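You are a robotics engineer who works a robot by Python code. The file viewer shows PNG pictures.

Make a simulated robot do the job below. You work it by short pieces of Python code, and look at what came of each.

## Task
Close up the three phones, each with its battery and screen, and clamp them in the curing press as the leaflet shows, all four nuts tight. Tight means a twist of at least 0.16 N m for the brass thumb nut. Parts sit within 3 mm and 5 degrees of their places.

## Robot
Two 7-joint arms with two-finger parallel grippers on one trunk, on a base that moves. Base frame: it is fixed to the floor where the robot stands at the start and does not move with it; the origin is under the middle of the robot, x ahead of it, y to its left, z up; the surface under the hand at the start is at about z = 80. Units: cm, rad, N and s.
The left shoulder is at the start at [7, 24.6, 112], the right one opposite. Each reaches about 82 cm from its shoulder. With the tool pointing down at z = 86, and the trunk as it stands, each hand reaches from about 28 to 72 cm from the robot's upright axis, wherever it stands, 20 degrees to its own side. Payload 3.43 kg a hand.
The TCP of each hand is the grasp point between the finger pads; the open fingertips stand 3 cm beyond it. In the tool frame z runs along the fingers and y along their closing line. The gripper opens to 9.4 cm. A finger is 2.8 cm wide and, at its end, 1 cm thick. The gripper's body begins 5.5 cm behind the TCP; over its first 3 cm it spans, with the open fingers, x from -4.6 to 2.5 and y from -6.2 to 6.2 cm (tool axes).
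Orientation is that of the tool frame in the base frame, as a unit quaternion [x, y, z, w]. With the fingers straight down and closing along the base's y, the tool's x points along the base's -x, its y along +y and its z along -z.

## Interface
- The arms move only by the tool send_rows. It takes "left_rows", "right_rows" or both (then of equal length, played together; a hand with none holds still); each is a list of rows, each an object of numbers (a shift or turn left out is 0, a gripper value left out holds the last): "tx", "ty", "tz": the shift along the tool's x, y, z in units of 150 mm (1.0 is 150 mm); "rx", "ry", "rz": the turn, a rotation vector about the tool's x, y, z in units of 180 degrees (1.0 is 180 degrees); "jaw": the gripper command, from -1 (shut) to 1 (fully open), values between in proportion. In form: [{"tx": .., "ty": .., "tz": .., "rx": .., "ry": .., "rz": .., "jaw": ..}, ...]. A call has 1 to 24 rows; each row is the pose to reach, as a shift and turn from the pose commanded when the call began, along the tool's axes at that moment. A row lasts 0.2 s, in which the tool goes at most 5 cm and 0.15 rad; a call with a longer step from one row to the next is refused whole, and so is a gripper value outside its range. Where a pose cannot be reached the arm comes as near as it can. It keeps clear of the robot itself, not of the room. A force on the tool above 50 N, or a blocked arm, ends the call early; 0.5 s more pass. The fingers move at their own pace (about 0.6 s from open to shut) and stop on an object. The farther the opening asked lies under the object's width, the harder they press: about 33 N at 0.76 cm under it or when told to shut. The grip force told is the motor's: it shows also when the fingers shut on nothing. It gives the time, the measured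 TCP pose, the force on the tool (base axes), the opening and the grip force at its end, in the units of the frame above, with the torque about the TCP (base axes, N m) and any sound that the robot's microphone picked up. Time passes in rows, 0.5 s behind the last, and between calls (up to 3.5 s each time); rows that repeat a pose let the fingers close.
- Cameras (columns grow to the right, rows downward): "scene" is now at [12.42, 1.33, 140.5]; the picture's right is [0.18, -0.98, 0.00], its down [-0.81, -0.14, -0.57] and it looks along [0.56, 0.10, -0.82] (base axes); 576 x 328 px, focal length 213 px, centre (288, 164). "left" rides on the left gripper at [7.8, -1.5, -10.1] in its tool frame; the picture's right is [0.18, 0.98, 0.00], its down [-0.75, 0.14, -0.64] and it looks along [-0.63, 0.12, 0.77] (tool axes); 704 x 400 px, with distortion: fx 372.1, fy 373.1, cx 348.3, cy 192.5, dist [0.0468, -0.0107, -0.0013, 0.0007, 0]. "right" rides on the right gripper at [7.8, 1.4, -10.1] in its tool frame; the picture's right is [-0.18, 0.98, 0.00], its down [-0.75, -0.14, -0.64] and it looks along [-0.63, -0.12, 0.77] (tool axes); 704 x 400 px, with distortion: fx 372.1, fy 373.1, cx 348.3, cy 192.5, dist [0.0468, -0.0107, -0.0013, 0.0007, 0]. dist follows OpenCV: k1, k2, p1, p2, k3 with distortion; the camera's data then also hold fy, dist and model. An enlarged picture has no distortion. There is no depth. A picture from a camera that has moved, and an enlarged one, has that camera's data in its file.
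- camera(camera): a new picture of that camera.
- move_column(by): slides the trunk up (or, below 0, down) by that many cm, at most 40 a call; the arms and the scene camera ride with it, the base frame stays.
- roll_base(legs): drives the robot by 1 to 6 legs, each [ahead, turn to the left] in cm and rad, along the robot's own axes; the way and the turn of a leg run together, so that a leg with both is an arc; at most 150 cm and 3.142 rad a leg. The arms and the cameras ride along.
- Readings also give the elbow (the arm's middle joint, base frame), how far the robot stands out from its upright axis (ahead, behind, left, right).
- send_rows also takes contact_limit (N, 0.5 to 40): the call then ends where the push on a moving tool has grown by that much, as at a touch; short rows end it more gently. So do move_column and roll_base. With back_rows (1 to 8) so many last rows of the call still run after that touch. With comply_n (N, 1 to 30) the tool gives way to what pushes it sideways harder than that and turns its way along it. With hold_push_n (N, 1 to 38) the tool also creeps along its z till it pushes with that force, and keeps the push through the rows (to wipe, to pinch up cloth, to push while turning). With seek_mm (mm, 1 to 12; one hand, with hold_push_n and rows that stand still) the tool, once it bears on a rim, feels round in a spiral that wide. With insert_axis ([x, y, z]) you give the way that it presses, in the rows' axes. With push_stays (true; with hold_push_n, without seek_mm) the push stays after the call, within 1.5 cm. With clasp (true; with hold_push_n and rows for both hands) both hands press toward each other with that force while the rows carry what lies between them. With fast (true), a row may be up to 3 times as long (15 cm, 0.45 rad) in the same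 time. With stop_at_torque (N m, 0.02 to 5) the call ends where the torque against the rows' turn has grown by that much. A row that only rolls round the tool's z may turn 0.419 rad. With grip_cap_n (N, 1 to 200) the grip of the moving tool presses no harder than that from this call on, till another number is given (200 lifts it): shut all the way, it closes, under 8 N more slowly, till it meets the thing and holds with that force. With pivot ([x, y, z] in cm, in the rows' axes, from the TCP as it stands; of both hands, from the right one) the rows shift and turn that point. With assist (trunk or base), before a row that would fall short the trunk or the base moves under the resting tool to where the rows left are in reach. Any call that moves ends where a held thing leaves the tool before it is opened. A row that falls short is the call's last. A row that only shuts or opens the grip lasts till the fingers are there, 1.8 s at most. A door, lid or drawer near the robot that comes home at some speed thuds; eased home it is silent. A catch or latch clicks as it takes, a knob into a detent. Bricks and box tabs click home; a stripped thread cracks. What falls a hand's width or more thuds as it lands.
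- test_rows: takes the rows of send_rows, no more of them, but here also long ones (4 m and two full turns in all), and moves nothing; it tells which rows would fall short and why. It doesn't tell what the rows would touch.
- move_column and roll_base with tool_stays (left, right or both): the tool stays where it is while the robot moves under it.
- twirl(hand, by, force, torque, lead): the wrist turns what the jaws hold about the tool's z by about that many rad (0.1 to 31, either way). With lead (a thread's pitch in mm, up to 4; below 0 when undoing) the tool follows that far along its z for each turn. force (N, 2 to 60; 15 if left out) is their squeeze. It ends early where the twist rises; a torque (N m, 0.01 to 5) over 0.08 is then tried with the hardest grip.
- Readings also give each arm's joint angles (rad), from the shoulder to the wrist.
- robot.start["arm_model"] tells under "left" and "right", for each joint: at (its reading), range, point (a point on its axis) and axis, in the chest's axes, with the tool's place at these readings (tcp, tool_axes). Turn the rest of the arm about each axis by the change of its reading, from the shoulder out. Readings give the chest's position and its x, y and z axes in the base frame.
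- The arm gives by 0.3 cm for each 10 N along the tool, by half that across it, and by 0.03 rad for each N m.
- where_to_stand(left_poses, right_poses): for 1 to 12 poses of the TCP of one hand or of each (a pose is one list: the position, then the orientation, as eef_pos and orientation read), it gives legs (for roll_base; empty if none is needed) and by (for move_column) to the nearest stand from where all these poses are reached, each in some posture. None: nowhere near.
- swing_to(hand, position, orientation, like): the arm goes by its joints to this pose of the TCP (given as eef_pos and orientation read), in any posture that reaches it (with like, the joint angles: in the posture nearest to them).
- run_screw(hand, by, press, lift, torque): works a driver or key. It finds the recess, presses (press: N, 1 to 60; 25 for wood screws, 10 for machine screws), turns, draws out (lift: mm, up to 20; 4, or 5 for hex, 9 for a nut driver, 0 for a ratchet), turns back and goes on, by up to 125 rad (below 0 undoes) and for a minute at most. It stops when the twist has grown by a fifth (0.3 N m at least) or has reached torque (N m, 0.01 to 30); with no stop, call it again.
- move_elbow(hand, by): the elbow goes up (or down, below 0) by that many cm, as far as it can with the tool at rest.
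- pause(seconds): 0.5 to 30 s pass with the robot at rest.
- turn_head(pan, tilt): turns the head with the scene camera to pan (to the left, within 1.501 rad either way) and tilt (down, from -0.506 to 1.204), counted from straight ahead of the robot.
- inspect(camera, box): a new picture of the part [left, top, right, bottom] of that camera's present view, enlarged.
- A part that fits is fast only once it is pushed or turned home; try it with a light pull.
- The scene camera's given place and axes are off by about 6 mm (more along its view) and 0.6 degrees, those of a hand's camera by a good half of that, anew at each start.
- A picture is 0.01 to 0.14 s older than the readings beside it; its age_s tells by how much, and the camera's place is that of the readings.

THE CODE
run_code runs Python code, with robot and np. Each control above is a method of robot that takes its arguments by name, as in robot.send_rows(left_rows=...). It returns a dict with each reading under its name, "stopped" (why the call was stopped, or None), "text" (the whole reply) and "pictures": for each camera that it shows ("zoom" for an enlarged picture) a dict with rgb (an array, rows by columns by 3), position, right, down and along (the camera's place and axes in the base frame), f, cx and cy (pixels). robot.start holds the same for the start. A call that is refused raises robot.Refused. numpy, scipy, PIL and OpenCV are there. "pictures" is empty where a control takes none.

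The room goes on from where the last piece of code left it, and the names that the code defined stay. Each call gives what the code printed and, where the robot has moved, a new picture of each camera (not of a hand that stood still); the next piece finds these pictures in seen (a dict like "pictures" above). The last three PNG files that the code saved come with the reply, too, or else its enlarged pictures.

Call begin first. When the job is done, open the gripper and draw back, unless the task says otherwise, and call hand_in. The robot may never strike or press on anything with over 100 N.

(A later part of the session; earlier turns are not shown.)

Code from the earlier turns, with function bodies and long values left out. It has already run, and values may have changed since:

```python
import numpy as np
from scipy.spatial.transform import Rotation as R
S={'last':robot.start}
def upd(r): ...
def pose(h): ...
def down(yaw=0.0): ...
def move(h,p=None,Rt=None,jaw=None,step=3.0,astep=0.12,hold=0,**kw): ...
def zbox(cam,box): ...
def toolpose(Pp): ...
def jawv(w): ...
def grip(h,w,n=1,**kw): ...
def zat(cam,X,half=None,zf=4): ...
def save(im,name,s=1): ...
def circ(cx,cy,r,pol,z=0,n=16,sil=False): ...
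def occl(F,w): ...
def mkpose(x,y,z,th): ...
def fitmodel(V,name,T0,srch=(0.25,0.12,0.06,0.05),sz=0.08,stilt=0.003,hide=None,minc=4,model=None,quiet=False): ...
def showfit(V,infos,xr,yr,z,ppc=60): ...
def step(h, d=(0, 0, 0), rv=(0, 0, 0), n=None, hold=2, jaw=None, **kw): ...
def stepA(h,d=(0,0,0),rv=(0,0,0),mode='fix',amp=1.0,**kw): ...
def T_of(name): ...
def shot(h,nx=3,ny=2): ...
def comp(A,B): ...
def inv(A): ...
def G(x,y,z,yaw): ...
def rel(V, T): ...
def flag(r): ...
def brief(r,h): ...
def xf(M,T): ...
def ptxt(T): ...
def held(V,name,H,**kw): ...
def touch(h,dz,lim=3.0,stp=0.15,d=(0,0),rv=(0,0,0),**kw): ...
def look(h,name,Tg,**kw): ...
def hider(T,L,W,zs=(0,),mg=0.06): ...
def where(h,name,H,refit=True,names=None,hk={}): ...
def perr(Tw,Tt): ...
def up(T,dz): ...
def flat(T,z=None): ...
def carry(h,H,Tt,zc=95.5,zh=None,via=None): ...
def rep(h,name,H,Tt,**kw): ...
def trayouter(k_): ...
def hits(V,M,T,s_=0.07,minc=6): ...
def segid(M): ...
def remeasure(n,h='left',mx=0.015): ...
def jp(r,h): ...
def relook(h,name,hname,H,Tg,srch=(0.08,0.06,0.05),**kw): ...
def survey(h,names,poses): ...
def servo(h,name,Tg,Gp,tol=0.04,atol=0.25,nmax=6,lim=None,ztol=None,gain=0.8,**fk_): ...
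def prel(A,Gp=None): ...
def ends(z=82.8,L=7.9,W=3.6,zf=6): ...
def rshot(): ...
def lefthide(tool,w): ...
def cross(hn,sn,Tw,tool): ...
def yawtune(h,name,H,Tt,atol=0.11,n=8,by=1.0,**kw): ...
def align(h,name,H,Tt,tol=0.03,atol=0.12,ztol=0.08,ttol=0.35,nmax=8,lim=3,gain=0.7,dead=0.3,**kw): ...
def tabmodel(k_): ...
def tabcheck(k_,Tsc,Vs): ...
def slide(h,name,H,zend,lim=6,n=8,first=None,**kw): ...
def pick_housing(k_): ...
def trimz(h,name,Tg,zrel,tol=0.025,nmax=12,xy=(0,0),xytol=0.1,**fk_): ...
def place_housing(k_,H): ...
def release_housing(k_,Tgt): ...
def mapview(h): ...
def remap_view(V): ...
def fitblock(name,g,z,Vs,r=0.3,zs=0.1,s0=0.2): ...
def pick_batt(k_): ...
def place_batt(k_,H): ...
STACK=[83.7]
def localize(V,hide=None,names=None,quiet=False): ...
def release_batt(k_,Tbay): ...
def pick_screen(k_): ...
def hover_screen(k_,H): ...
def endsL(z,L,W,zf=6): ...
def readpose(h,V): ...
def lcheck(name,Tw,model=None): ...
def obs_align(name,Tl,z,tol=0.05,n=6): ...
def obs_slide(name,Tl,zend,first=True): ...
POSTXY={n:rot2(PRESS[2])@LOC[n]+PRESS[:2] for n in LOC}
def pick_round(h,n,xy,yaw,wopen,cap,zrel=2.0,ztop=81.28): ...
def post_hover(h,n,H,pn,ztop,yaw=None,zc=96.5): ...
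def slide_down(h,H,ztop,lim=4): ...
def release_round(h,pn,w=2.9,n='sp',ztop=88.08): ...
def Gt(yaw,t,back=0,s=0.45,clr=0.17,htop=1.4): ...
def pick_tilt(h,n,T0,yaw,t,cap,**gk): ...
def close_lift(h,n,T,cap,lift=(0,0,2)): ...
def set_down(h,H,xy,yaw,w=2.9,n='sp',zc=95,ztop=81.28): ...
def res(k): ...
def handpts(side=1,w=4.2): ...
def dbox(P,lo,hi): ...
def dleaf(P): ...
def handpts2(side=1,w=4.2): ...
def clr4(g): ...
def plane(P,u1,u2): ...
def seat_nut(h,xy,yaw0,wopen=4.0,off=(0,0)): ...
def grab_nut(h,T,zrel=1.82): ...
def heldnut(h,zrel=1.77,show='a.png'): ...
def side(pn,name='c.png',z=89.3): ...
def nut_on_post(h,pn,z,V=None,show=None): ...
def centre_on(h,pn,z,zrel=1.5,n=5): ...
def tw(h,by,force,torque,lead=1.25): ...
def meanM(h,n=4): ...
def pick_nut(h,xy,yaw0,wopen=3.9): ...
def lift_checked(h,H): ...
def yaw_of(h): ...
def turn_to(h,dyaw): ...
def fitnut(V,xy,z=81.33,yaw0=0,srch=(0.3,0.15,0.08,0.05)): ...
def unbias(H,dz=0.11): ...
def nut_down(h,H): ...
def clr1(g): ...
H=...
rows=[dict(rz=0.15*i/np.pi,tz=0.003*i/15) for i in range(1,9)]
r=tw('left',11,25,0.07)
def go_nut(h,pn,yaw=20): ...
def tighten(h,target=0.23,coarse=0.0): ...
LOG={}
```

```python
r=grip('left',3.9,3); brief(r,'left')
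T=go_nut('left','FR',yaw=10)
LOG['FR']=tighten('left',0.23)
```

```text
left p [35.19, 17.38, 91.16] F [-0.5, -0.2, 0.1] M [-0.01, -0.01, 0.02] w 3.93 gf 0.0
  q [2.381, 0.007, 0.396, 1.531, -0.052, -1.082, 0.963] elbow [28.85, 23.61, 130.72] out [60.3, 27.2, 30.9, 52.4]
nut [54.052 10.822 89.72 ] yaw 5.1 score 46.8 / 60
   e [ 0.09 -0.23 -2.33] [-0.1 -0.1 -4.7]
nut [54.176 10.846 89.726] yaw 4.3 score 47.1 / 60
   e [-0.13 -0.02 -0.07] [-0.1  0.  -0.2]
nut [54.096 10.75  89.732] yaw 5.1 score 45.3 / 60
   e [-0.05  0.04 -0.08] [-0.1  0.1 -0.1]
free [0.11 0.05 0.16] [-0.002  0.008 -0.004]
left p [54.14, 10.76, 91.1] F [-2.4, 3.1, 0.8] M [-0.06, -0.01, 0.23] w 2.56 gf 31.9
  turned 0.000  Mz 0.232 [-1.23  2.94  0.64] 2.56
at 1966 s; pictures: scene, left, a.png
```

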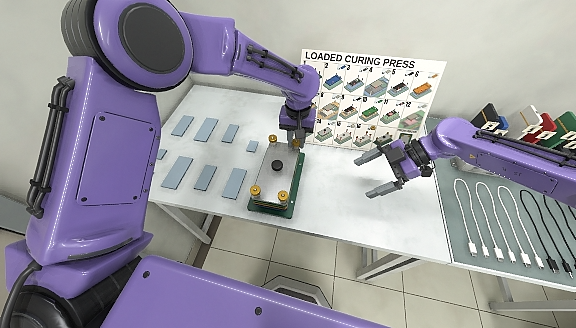

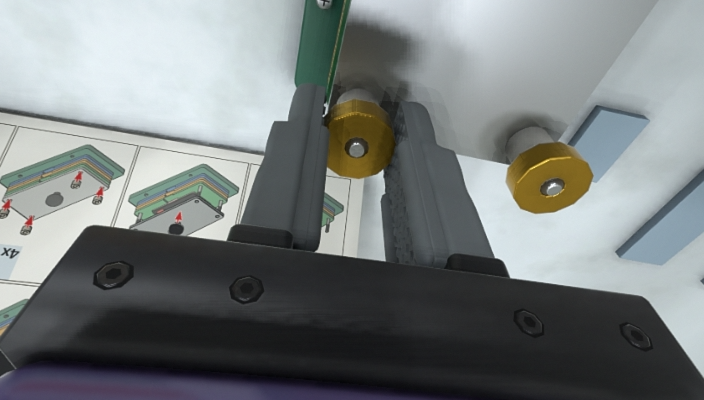

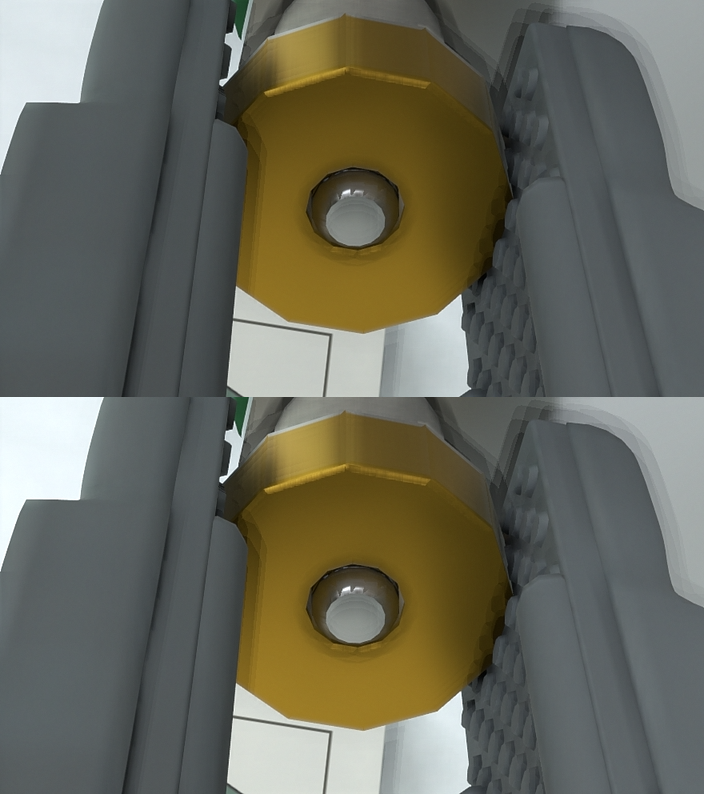

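```python
def probe(h,n=2,da=0.02,lim=0.27):
    bx=[268,95,444,195]; y0=yaw_of(h); ims=[zbox(h,bx)['rgb']]
    for i in range(n):
        r=step(h,rv=(0,0,-da),n=1,hold=2); F,M=meanM(h,6); print('  turned %.3f Mz %.3f'%(np.radians((y0-yaw_of(h)+180)%360-180),M[2]),F,S['last'][h+'_gripper_width']); flag(r)
        if M[2]>lim: break
    ims.append(zbox(h,bx)['rgb']); save(np.vstack(ims),'a.png'); return M[2]
probe('left')
```

```text
turned 0.012 Mz 0.238 [-0.53  0.46  0.32] 2.56
  turned 0.030 Mz 0.248 [-1.12  2.64  0.45] 2.56
at 1974 s; pictures: scene, a.png
```

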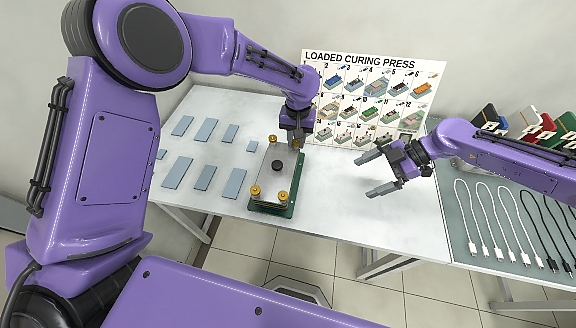

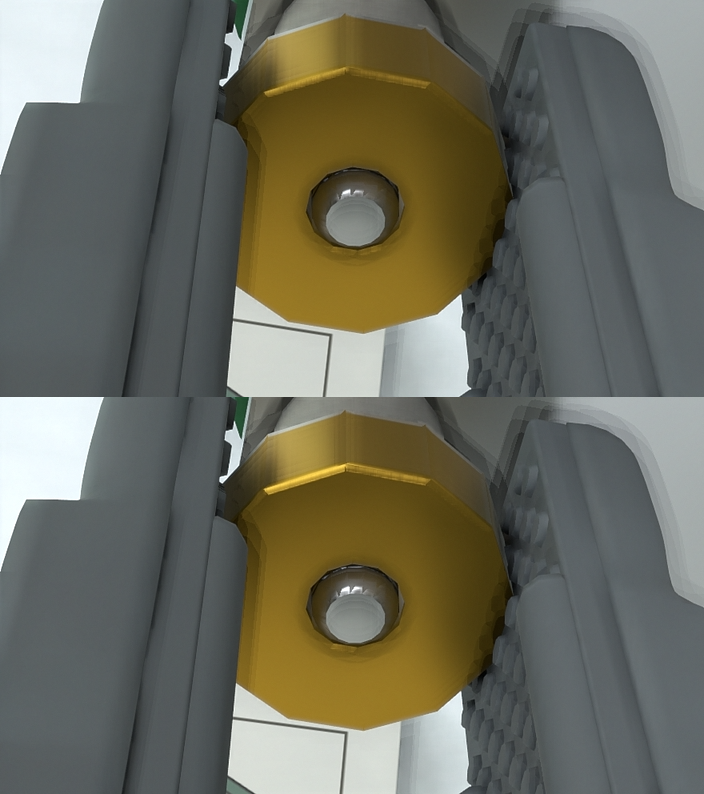

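```python
r=grip('left',3.9,3); brief(r,'left')
NY={}
V=shot('left'); T,_=fitnut(V,POSTXY['FR'],z=89.65,yaw0=5); NY['FR']=T[1].as_euler('ZYX',degrees=True)[0]
T=go_nut('left','FL',yaw=10)
LOG['FL']=tighten('left',0.23)
```

```text
left p [54.26, 10.69, 91.14] F [0.3, 0.6, 0.2] M [-0.02, -0.01, -0.01] w 3.9 gf 0.1
nut [54.083 10.912 89.684] yaw 3.1 score 46.1 / 57
  q [2.45, 0.087, 0.248, 1.621, -0.012, -1.028, 0.775] elbow [27.36, 26.38, 131.9] out [59.9, 27.2, 32.2, 52.4]
nut [53.865 18.477 89.724] yaw 13.3 score 28.1 / 60
   e [ 0.1  -0.09 -2.6 ] [ 0.  -0.1  3.3]
nut [53.789 18.441 89.734] yaw 23.7 score 45.9 / 60
   e [-0.1  -0.03  0.09] [ 0.  -0.2  0.2]
nut [53.731 18.37  89.764] yaw 23.7 score 44.7 / 60
   e [-0.01  0.    0.01] [ 0.1 -0.2  0.3]
free [ 0.02 -0.15 -0.05] [ 0.008 -0.     0.008]
left p [53.67, 18.32, 91.16] F [-0.1, -0.6, -0.5] M [0.02, -0.01, 0.11] w 2.53 gf 31.8
  turned -0.002  Mz 0.160 [-0.08  0.46  0.43] 2.53
  turned 0.028  Mz 0.232 [-0.99  2.59  0.33] 2.51
at 1994 s; pictures: scene, left, a.png
```

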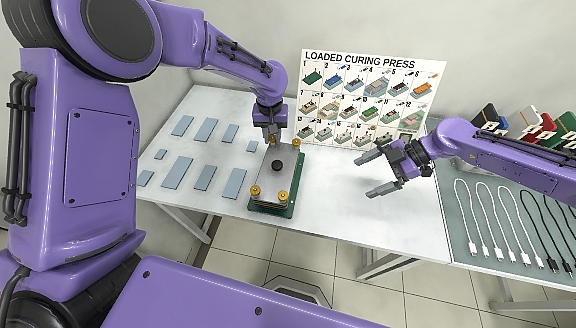

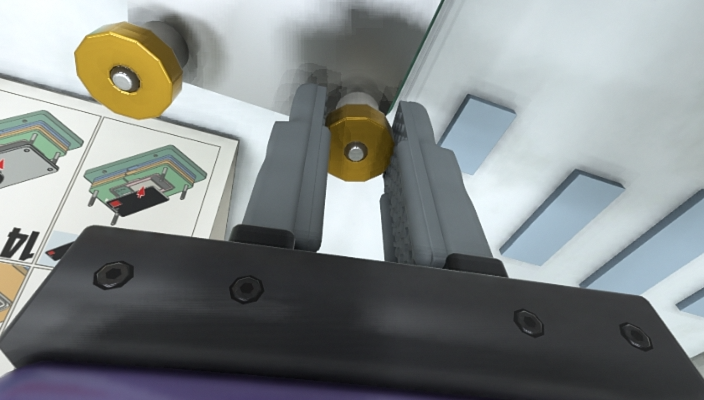

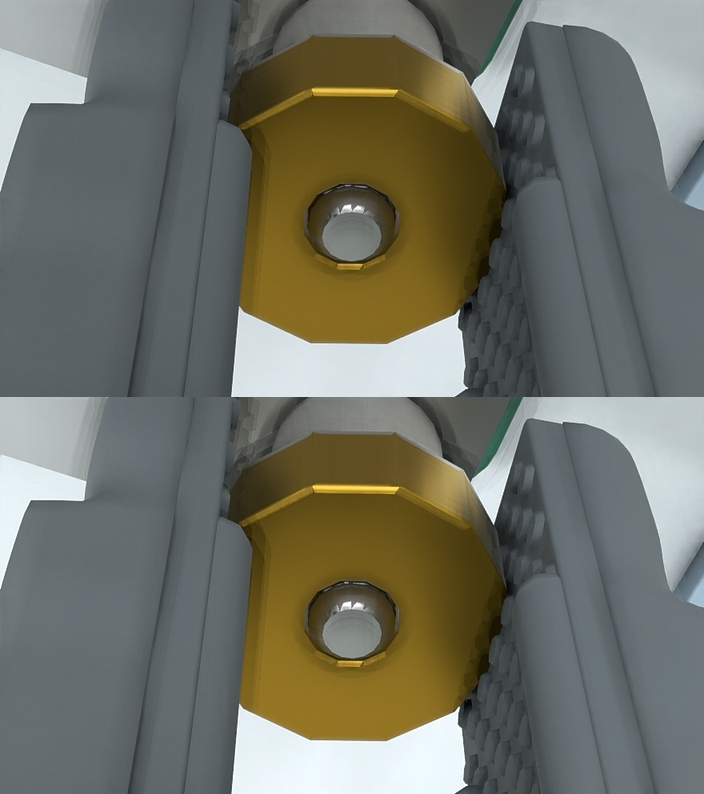

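```python
probe('left',n=1)
r=grip('left',3.9,3); brief(r,'left')
V=shot('left'); T,_=fitnut(V,POSTXY['FL'],z=89.65,yaw0=15); NY['FL']=T[1].as_euler('ZYX',degrees=True)[0]
T=go_nut('left','NR',yaw=10)
LOG['NR']=tighten('left',0.23)
m=probe('left',n=1)
```

```text
turned 0.022 Mz 0.228 [-3.   -0.16 -0.  ] 2.51
left p [53.94, 18.32, 91.09] F [0.4, 0.1, 0.0] M [0.01, 0.02, -0.01] w 3.91 gf 0.2
nut [53.827 18.3   89.691] yaw 20.5 score 42.6 / 60
  q [2.861, -0.058, 0.489, 2.264, 0.042, -0.7, 0.956] elbow [17.18, 21.49, 138.12] out [58.3, 27.2, 30.9, 52.4]
nut [35.361  9.972 89.665] yaw 8.7 score 40.0 / 60
   e [-0.01  0.12 -2.35] [ 0.2  0.2 -1.5]
nut [35.35   9.897 89.75 ] yaw 9.2 score 42.9 / 60
   e [-0.01 -0.04  0.01] [ 0.2 -0.   0.1]
free [0.   0.07 0.09] [-0.006  0.014  0.01 ]
left p [35.39, 9.93, 91.04] F [-0.7, 1.0, -0.3] M [-0.03, -0.01, 0.02] w 2.6 gf 31.7
  turned 0.000  Mz 0.024 [-0.14  0.33  0.11] 2.6
  turned 0.056  Mz 0.242 [-0.92  0.11 -0.07] 2.6
  turned 0.016 Mz 0.267 [0.82 3.13 0.09] 2.6
at 2021 s; pictures: scene, left, a.png
```

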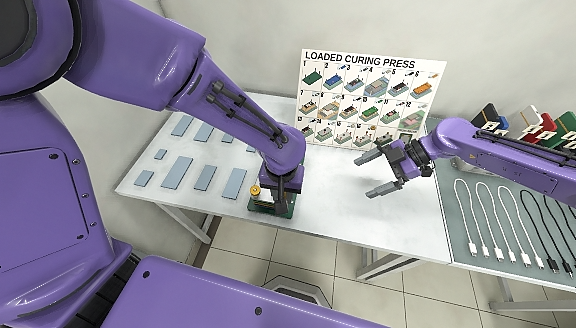

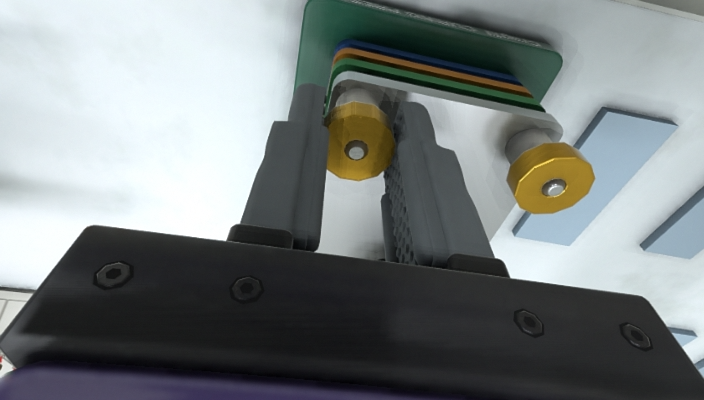

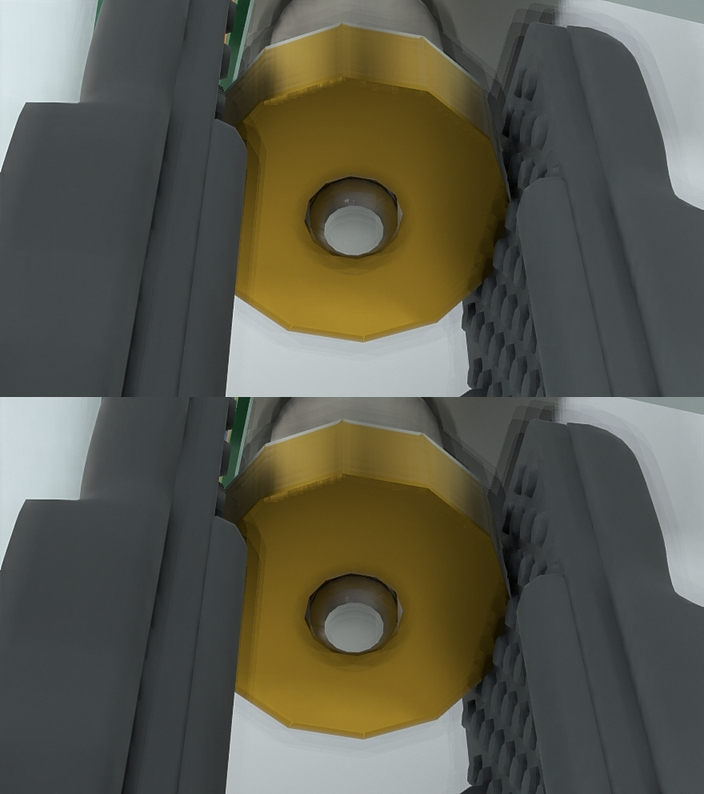

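```python
r=grip('left',4.2,3); brief(r,'left')
r=step('left',(0,0,6),n=5,hold=1,contact_limit=4)
r=move('left',[42,30,103],down(3),jaw=1,step=2.5); jp(r,'left')
print(STACK)
r=move('right',[45,-12,88],down(97)*R.from_euler('y',-50,degrees=True),step=2,hold=1,contact_limit=4)
Z=zat('right',[44.8,9,85],zf=2.4); save(Z['rgb'][::-1,::-1].copy(),'a.png',2)
Z=zat('scene',[44.6,14.2,86],zf=3.6); save(Z,'b.png',2)
Z=zat('scene',[66,-12,85],zf=4.5); save(Z,'c.png',2)
```

```text
left p [35.45, 9.64, 91.27] F [0.4, 0.6, -0.6] M [-0.04, 0.01, -0.02] w 4.19 gf 0.1
  q [2.957, 0.784, 0.253, 2.066, -0.45, -1.461, 1.018] elbow [13.57, 44.62, 131.47] out [58.3, 27.2, 52.4, 52.4]
[86.3]
at 2029 s; pictures: scene, right, left, a.png, b.png, c.png
```

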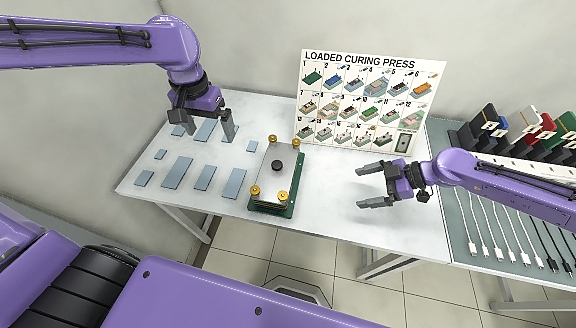

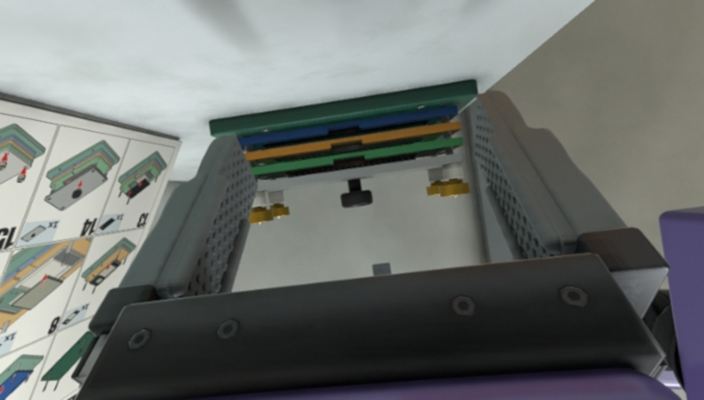

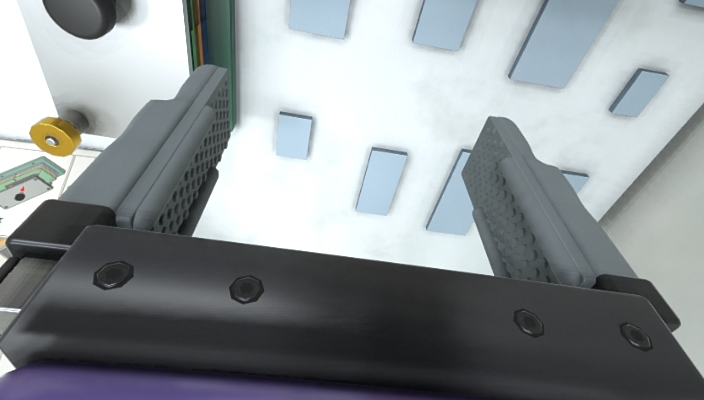

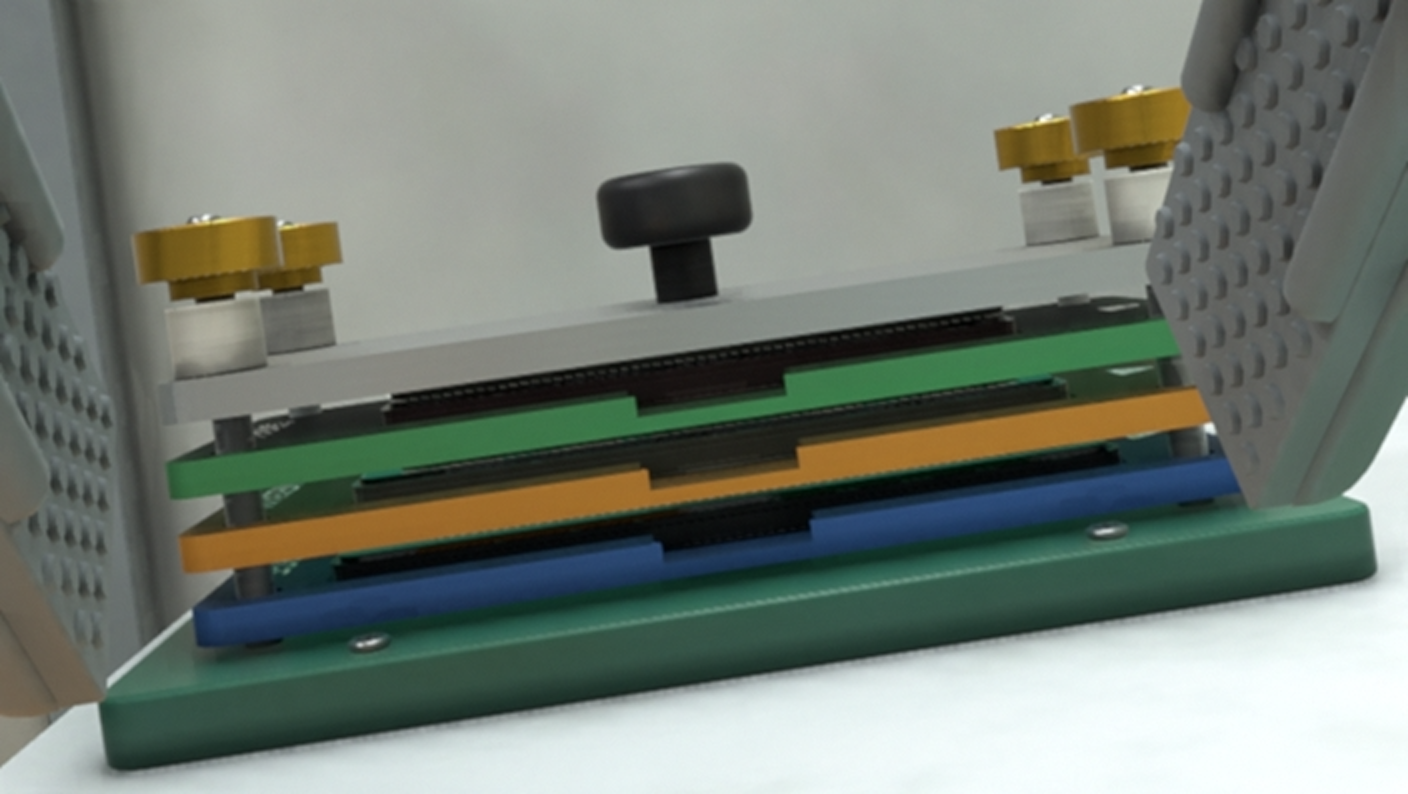

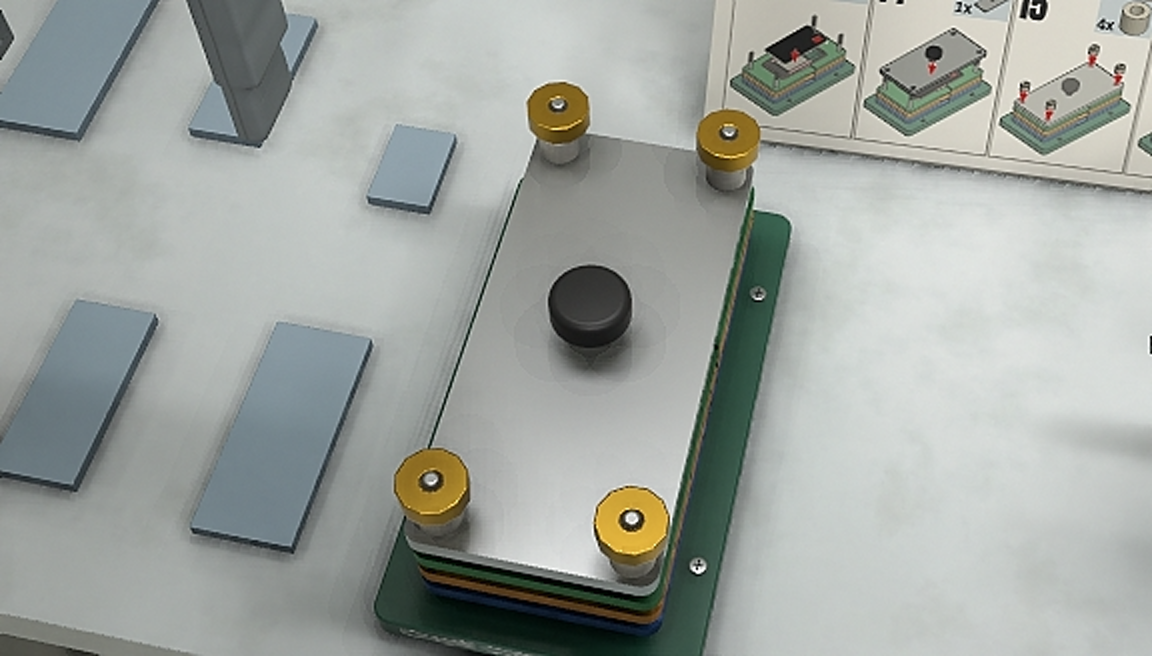

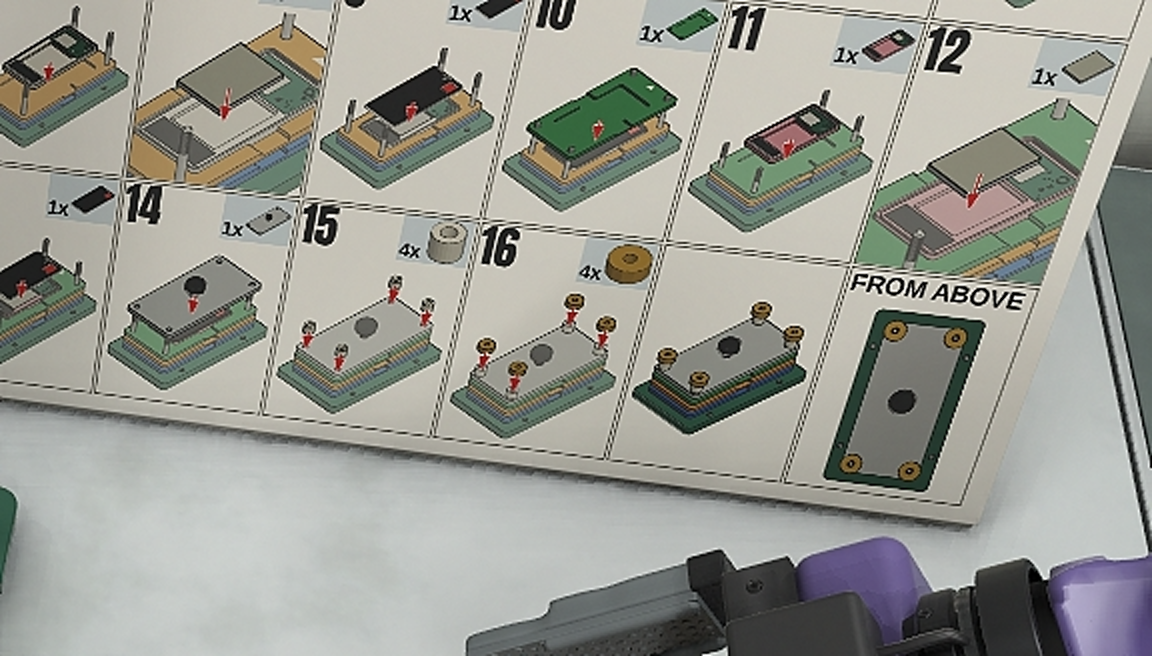

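```python
r=move('right',[43,-20,100],step=2); r=move('right',[38,-26,102],down(20),jaw=1,astep=0.12)
r=move('left',[38,34,104],down(3),jaw=1,step=2.5)
r=upd(robot.turn_head(pan=0.05,tilt=0.95)); r=upd(robot.pause(seconds=2))
brief(r,'left'); brief(r,'right')
save(zat('scene',[55,5,85],zf=1.8),'a.png',2)
```

```text
left p [37.91, 34.19, 104.05] F [0.6, 0.0, 0.4] M [0.01, -0.01, 0.01] w 9.39 gf 0.0
right p [38.07, -25.8, 101.87] F [-0.3, 0.1, 0.3] M [0.01, 0.04, 0.0] w 9.4 gf 0.1
at 2039 s; pictures: scene, right, left, a.png
```

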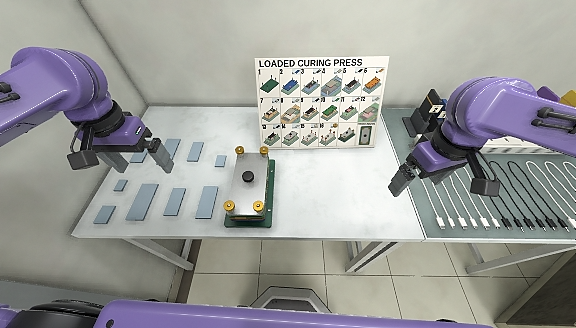

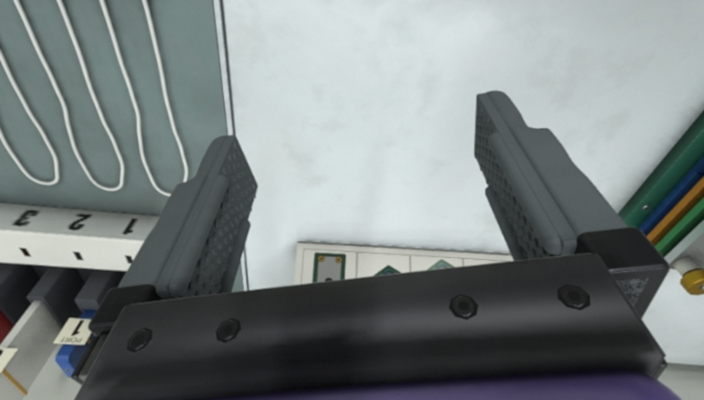

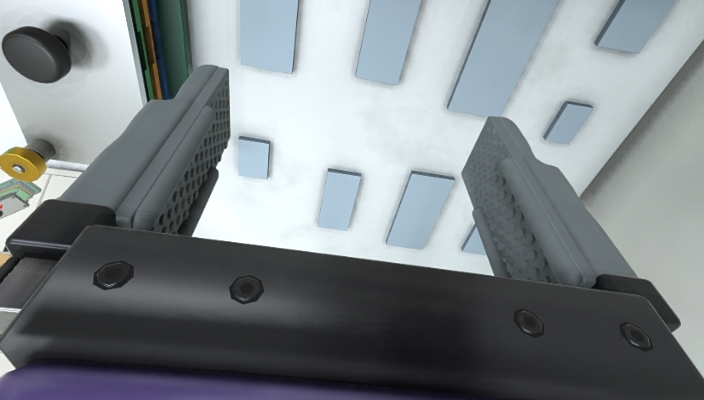

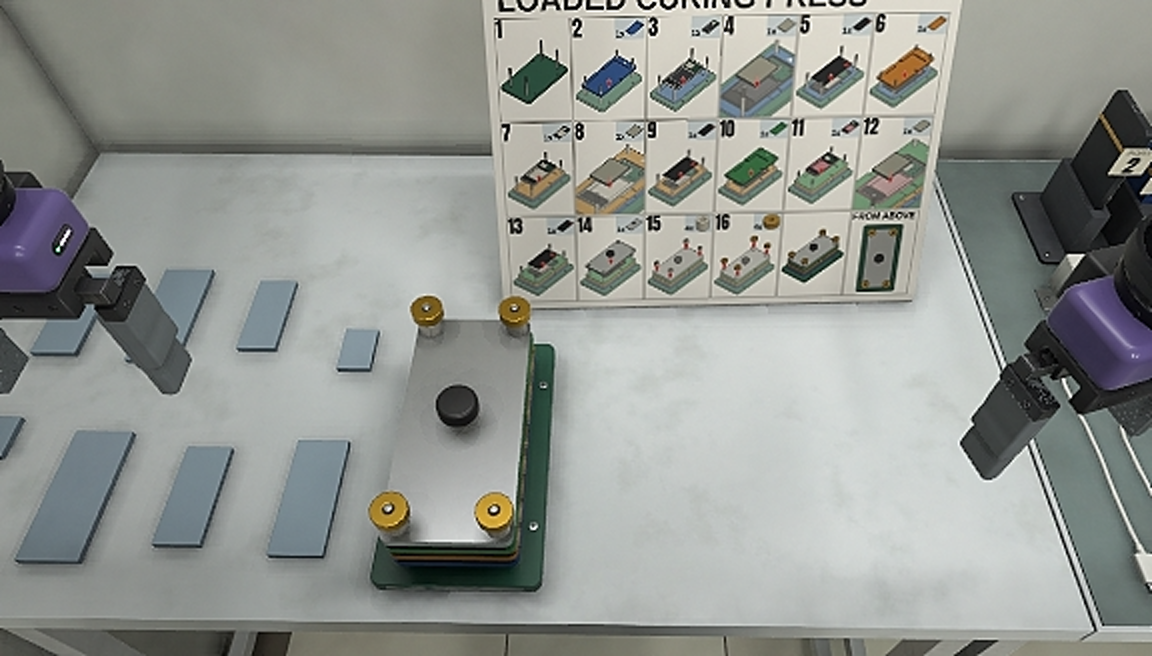

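Request:
hand_in()

```text
Handed in.
```

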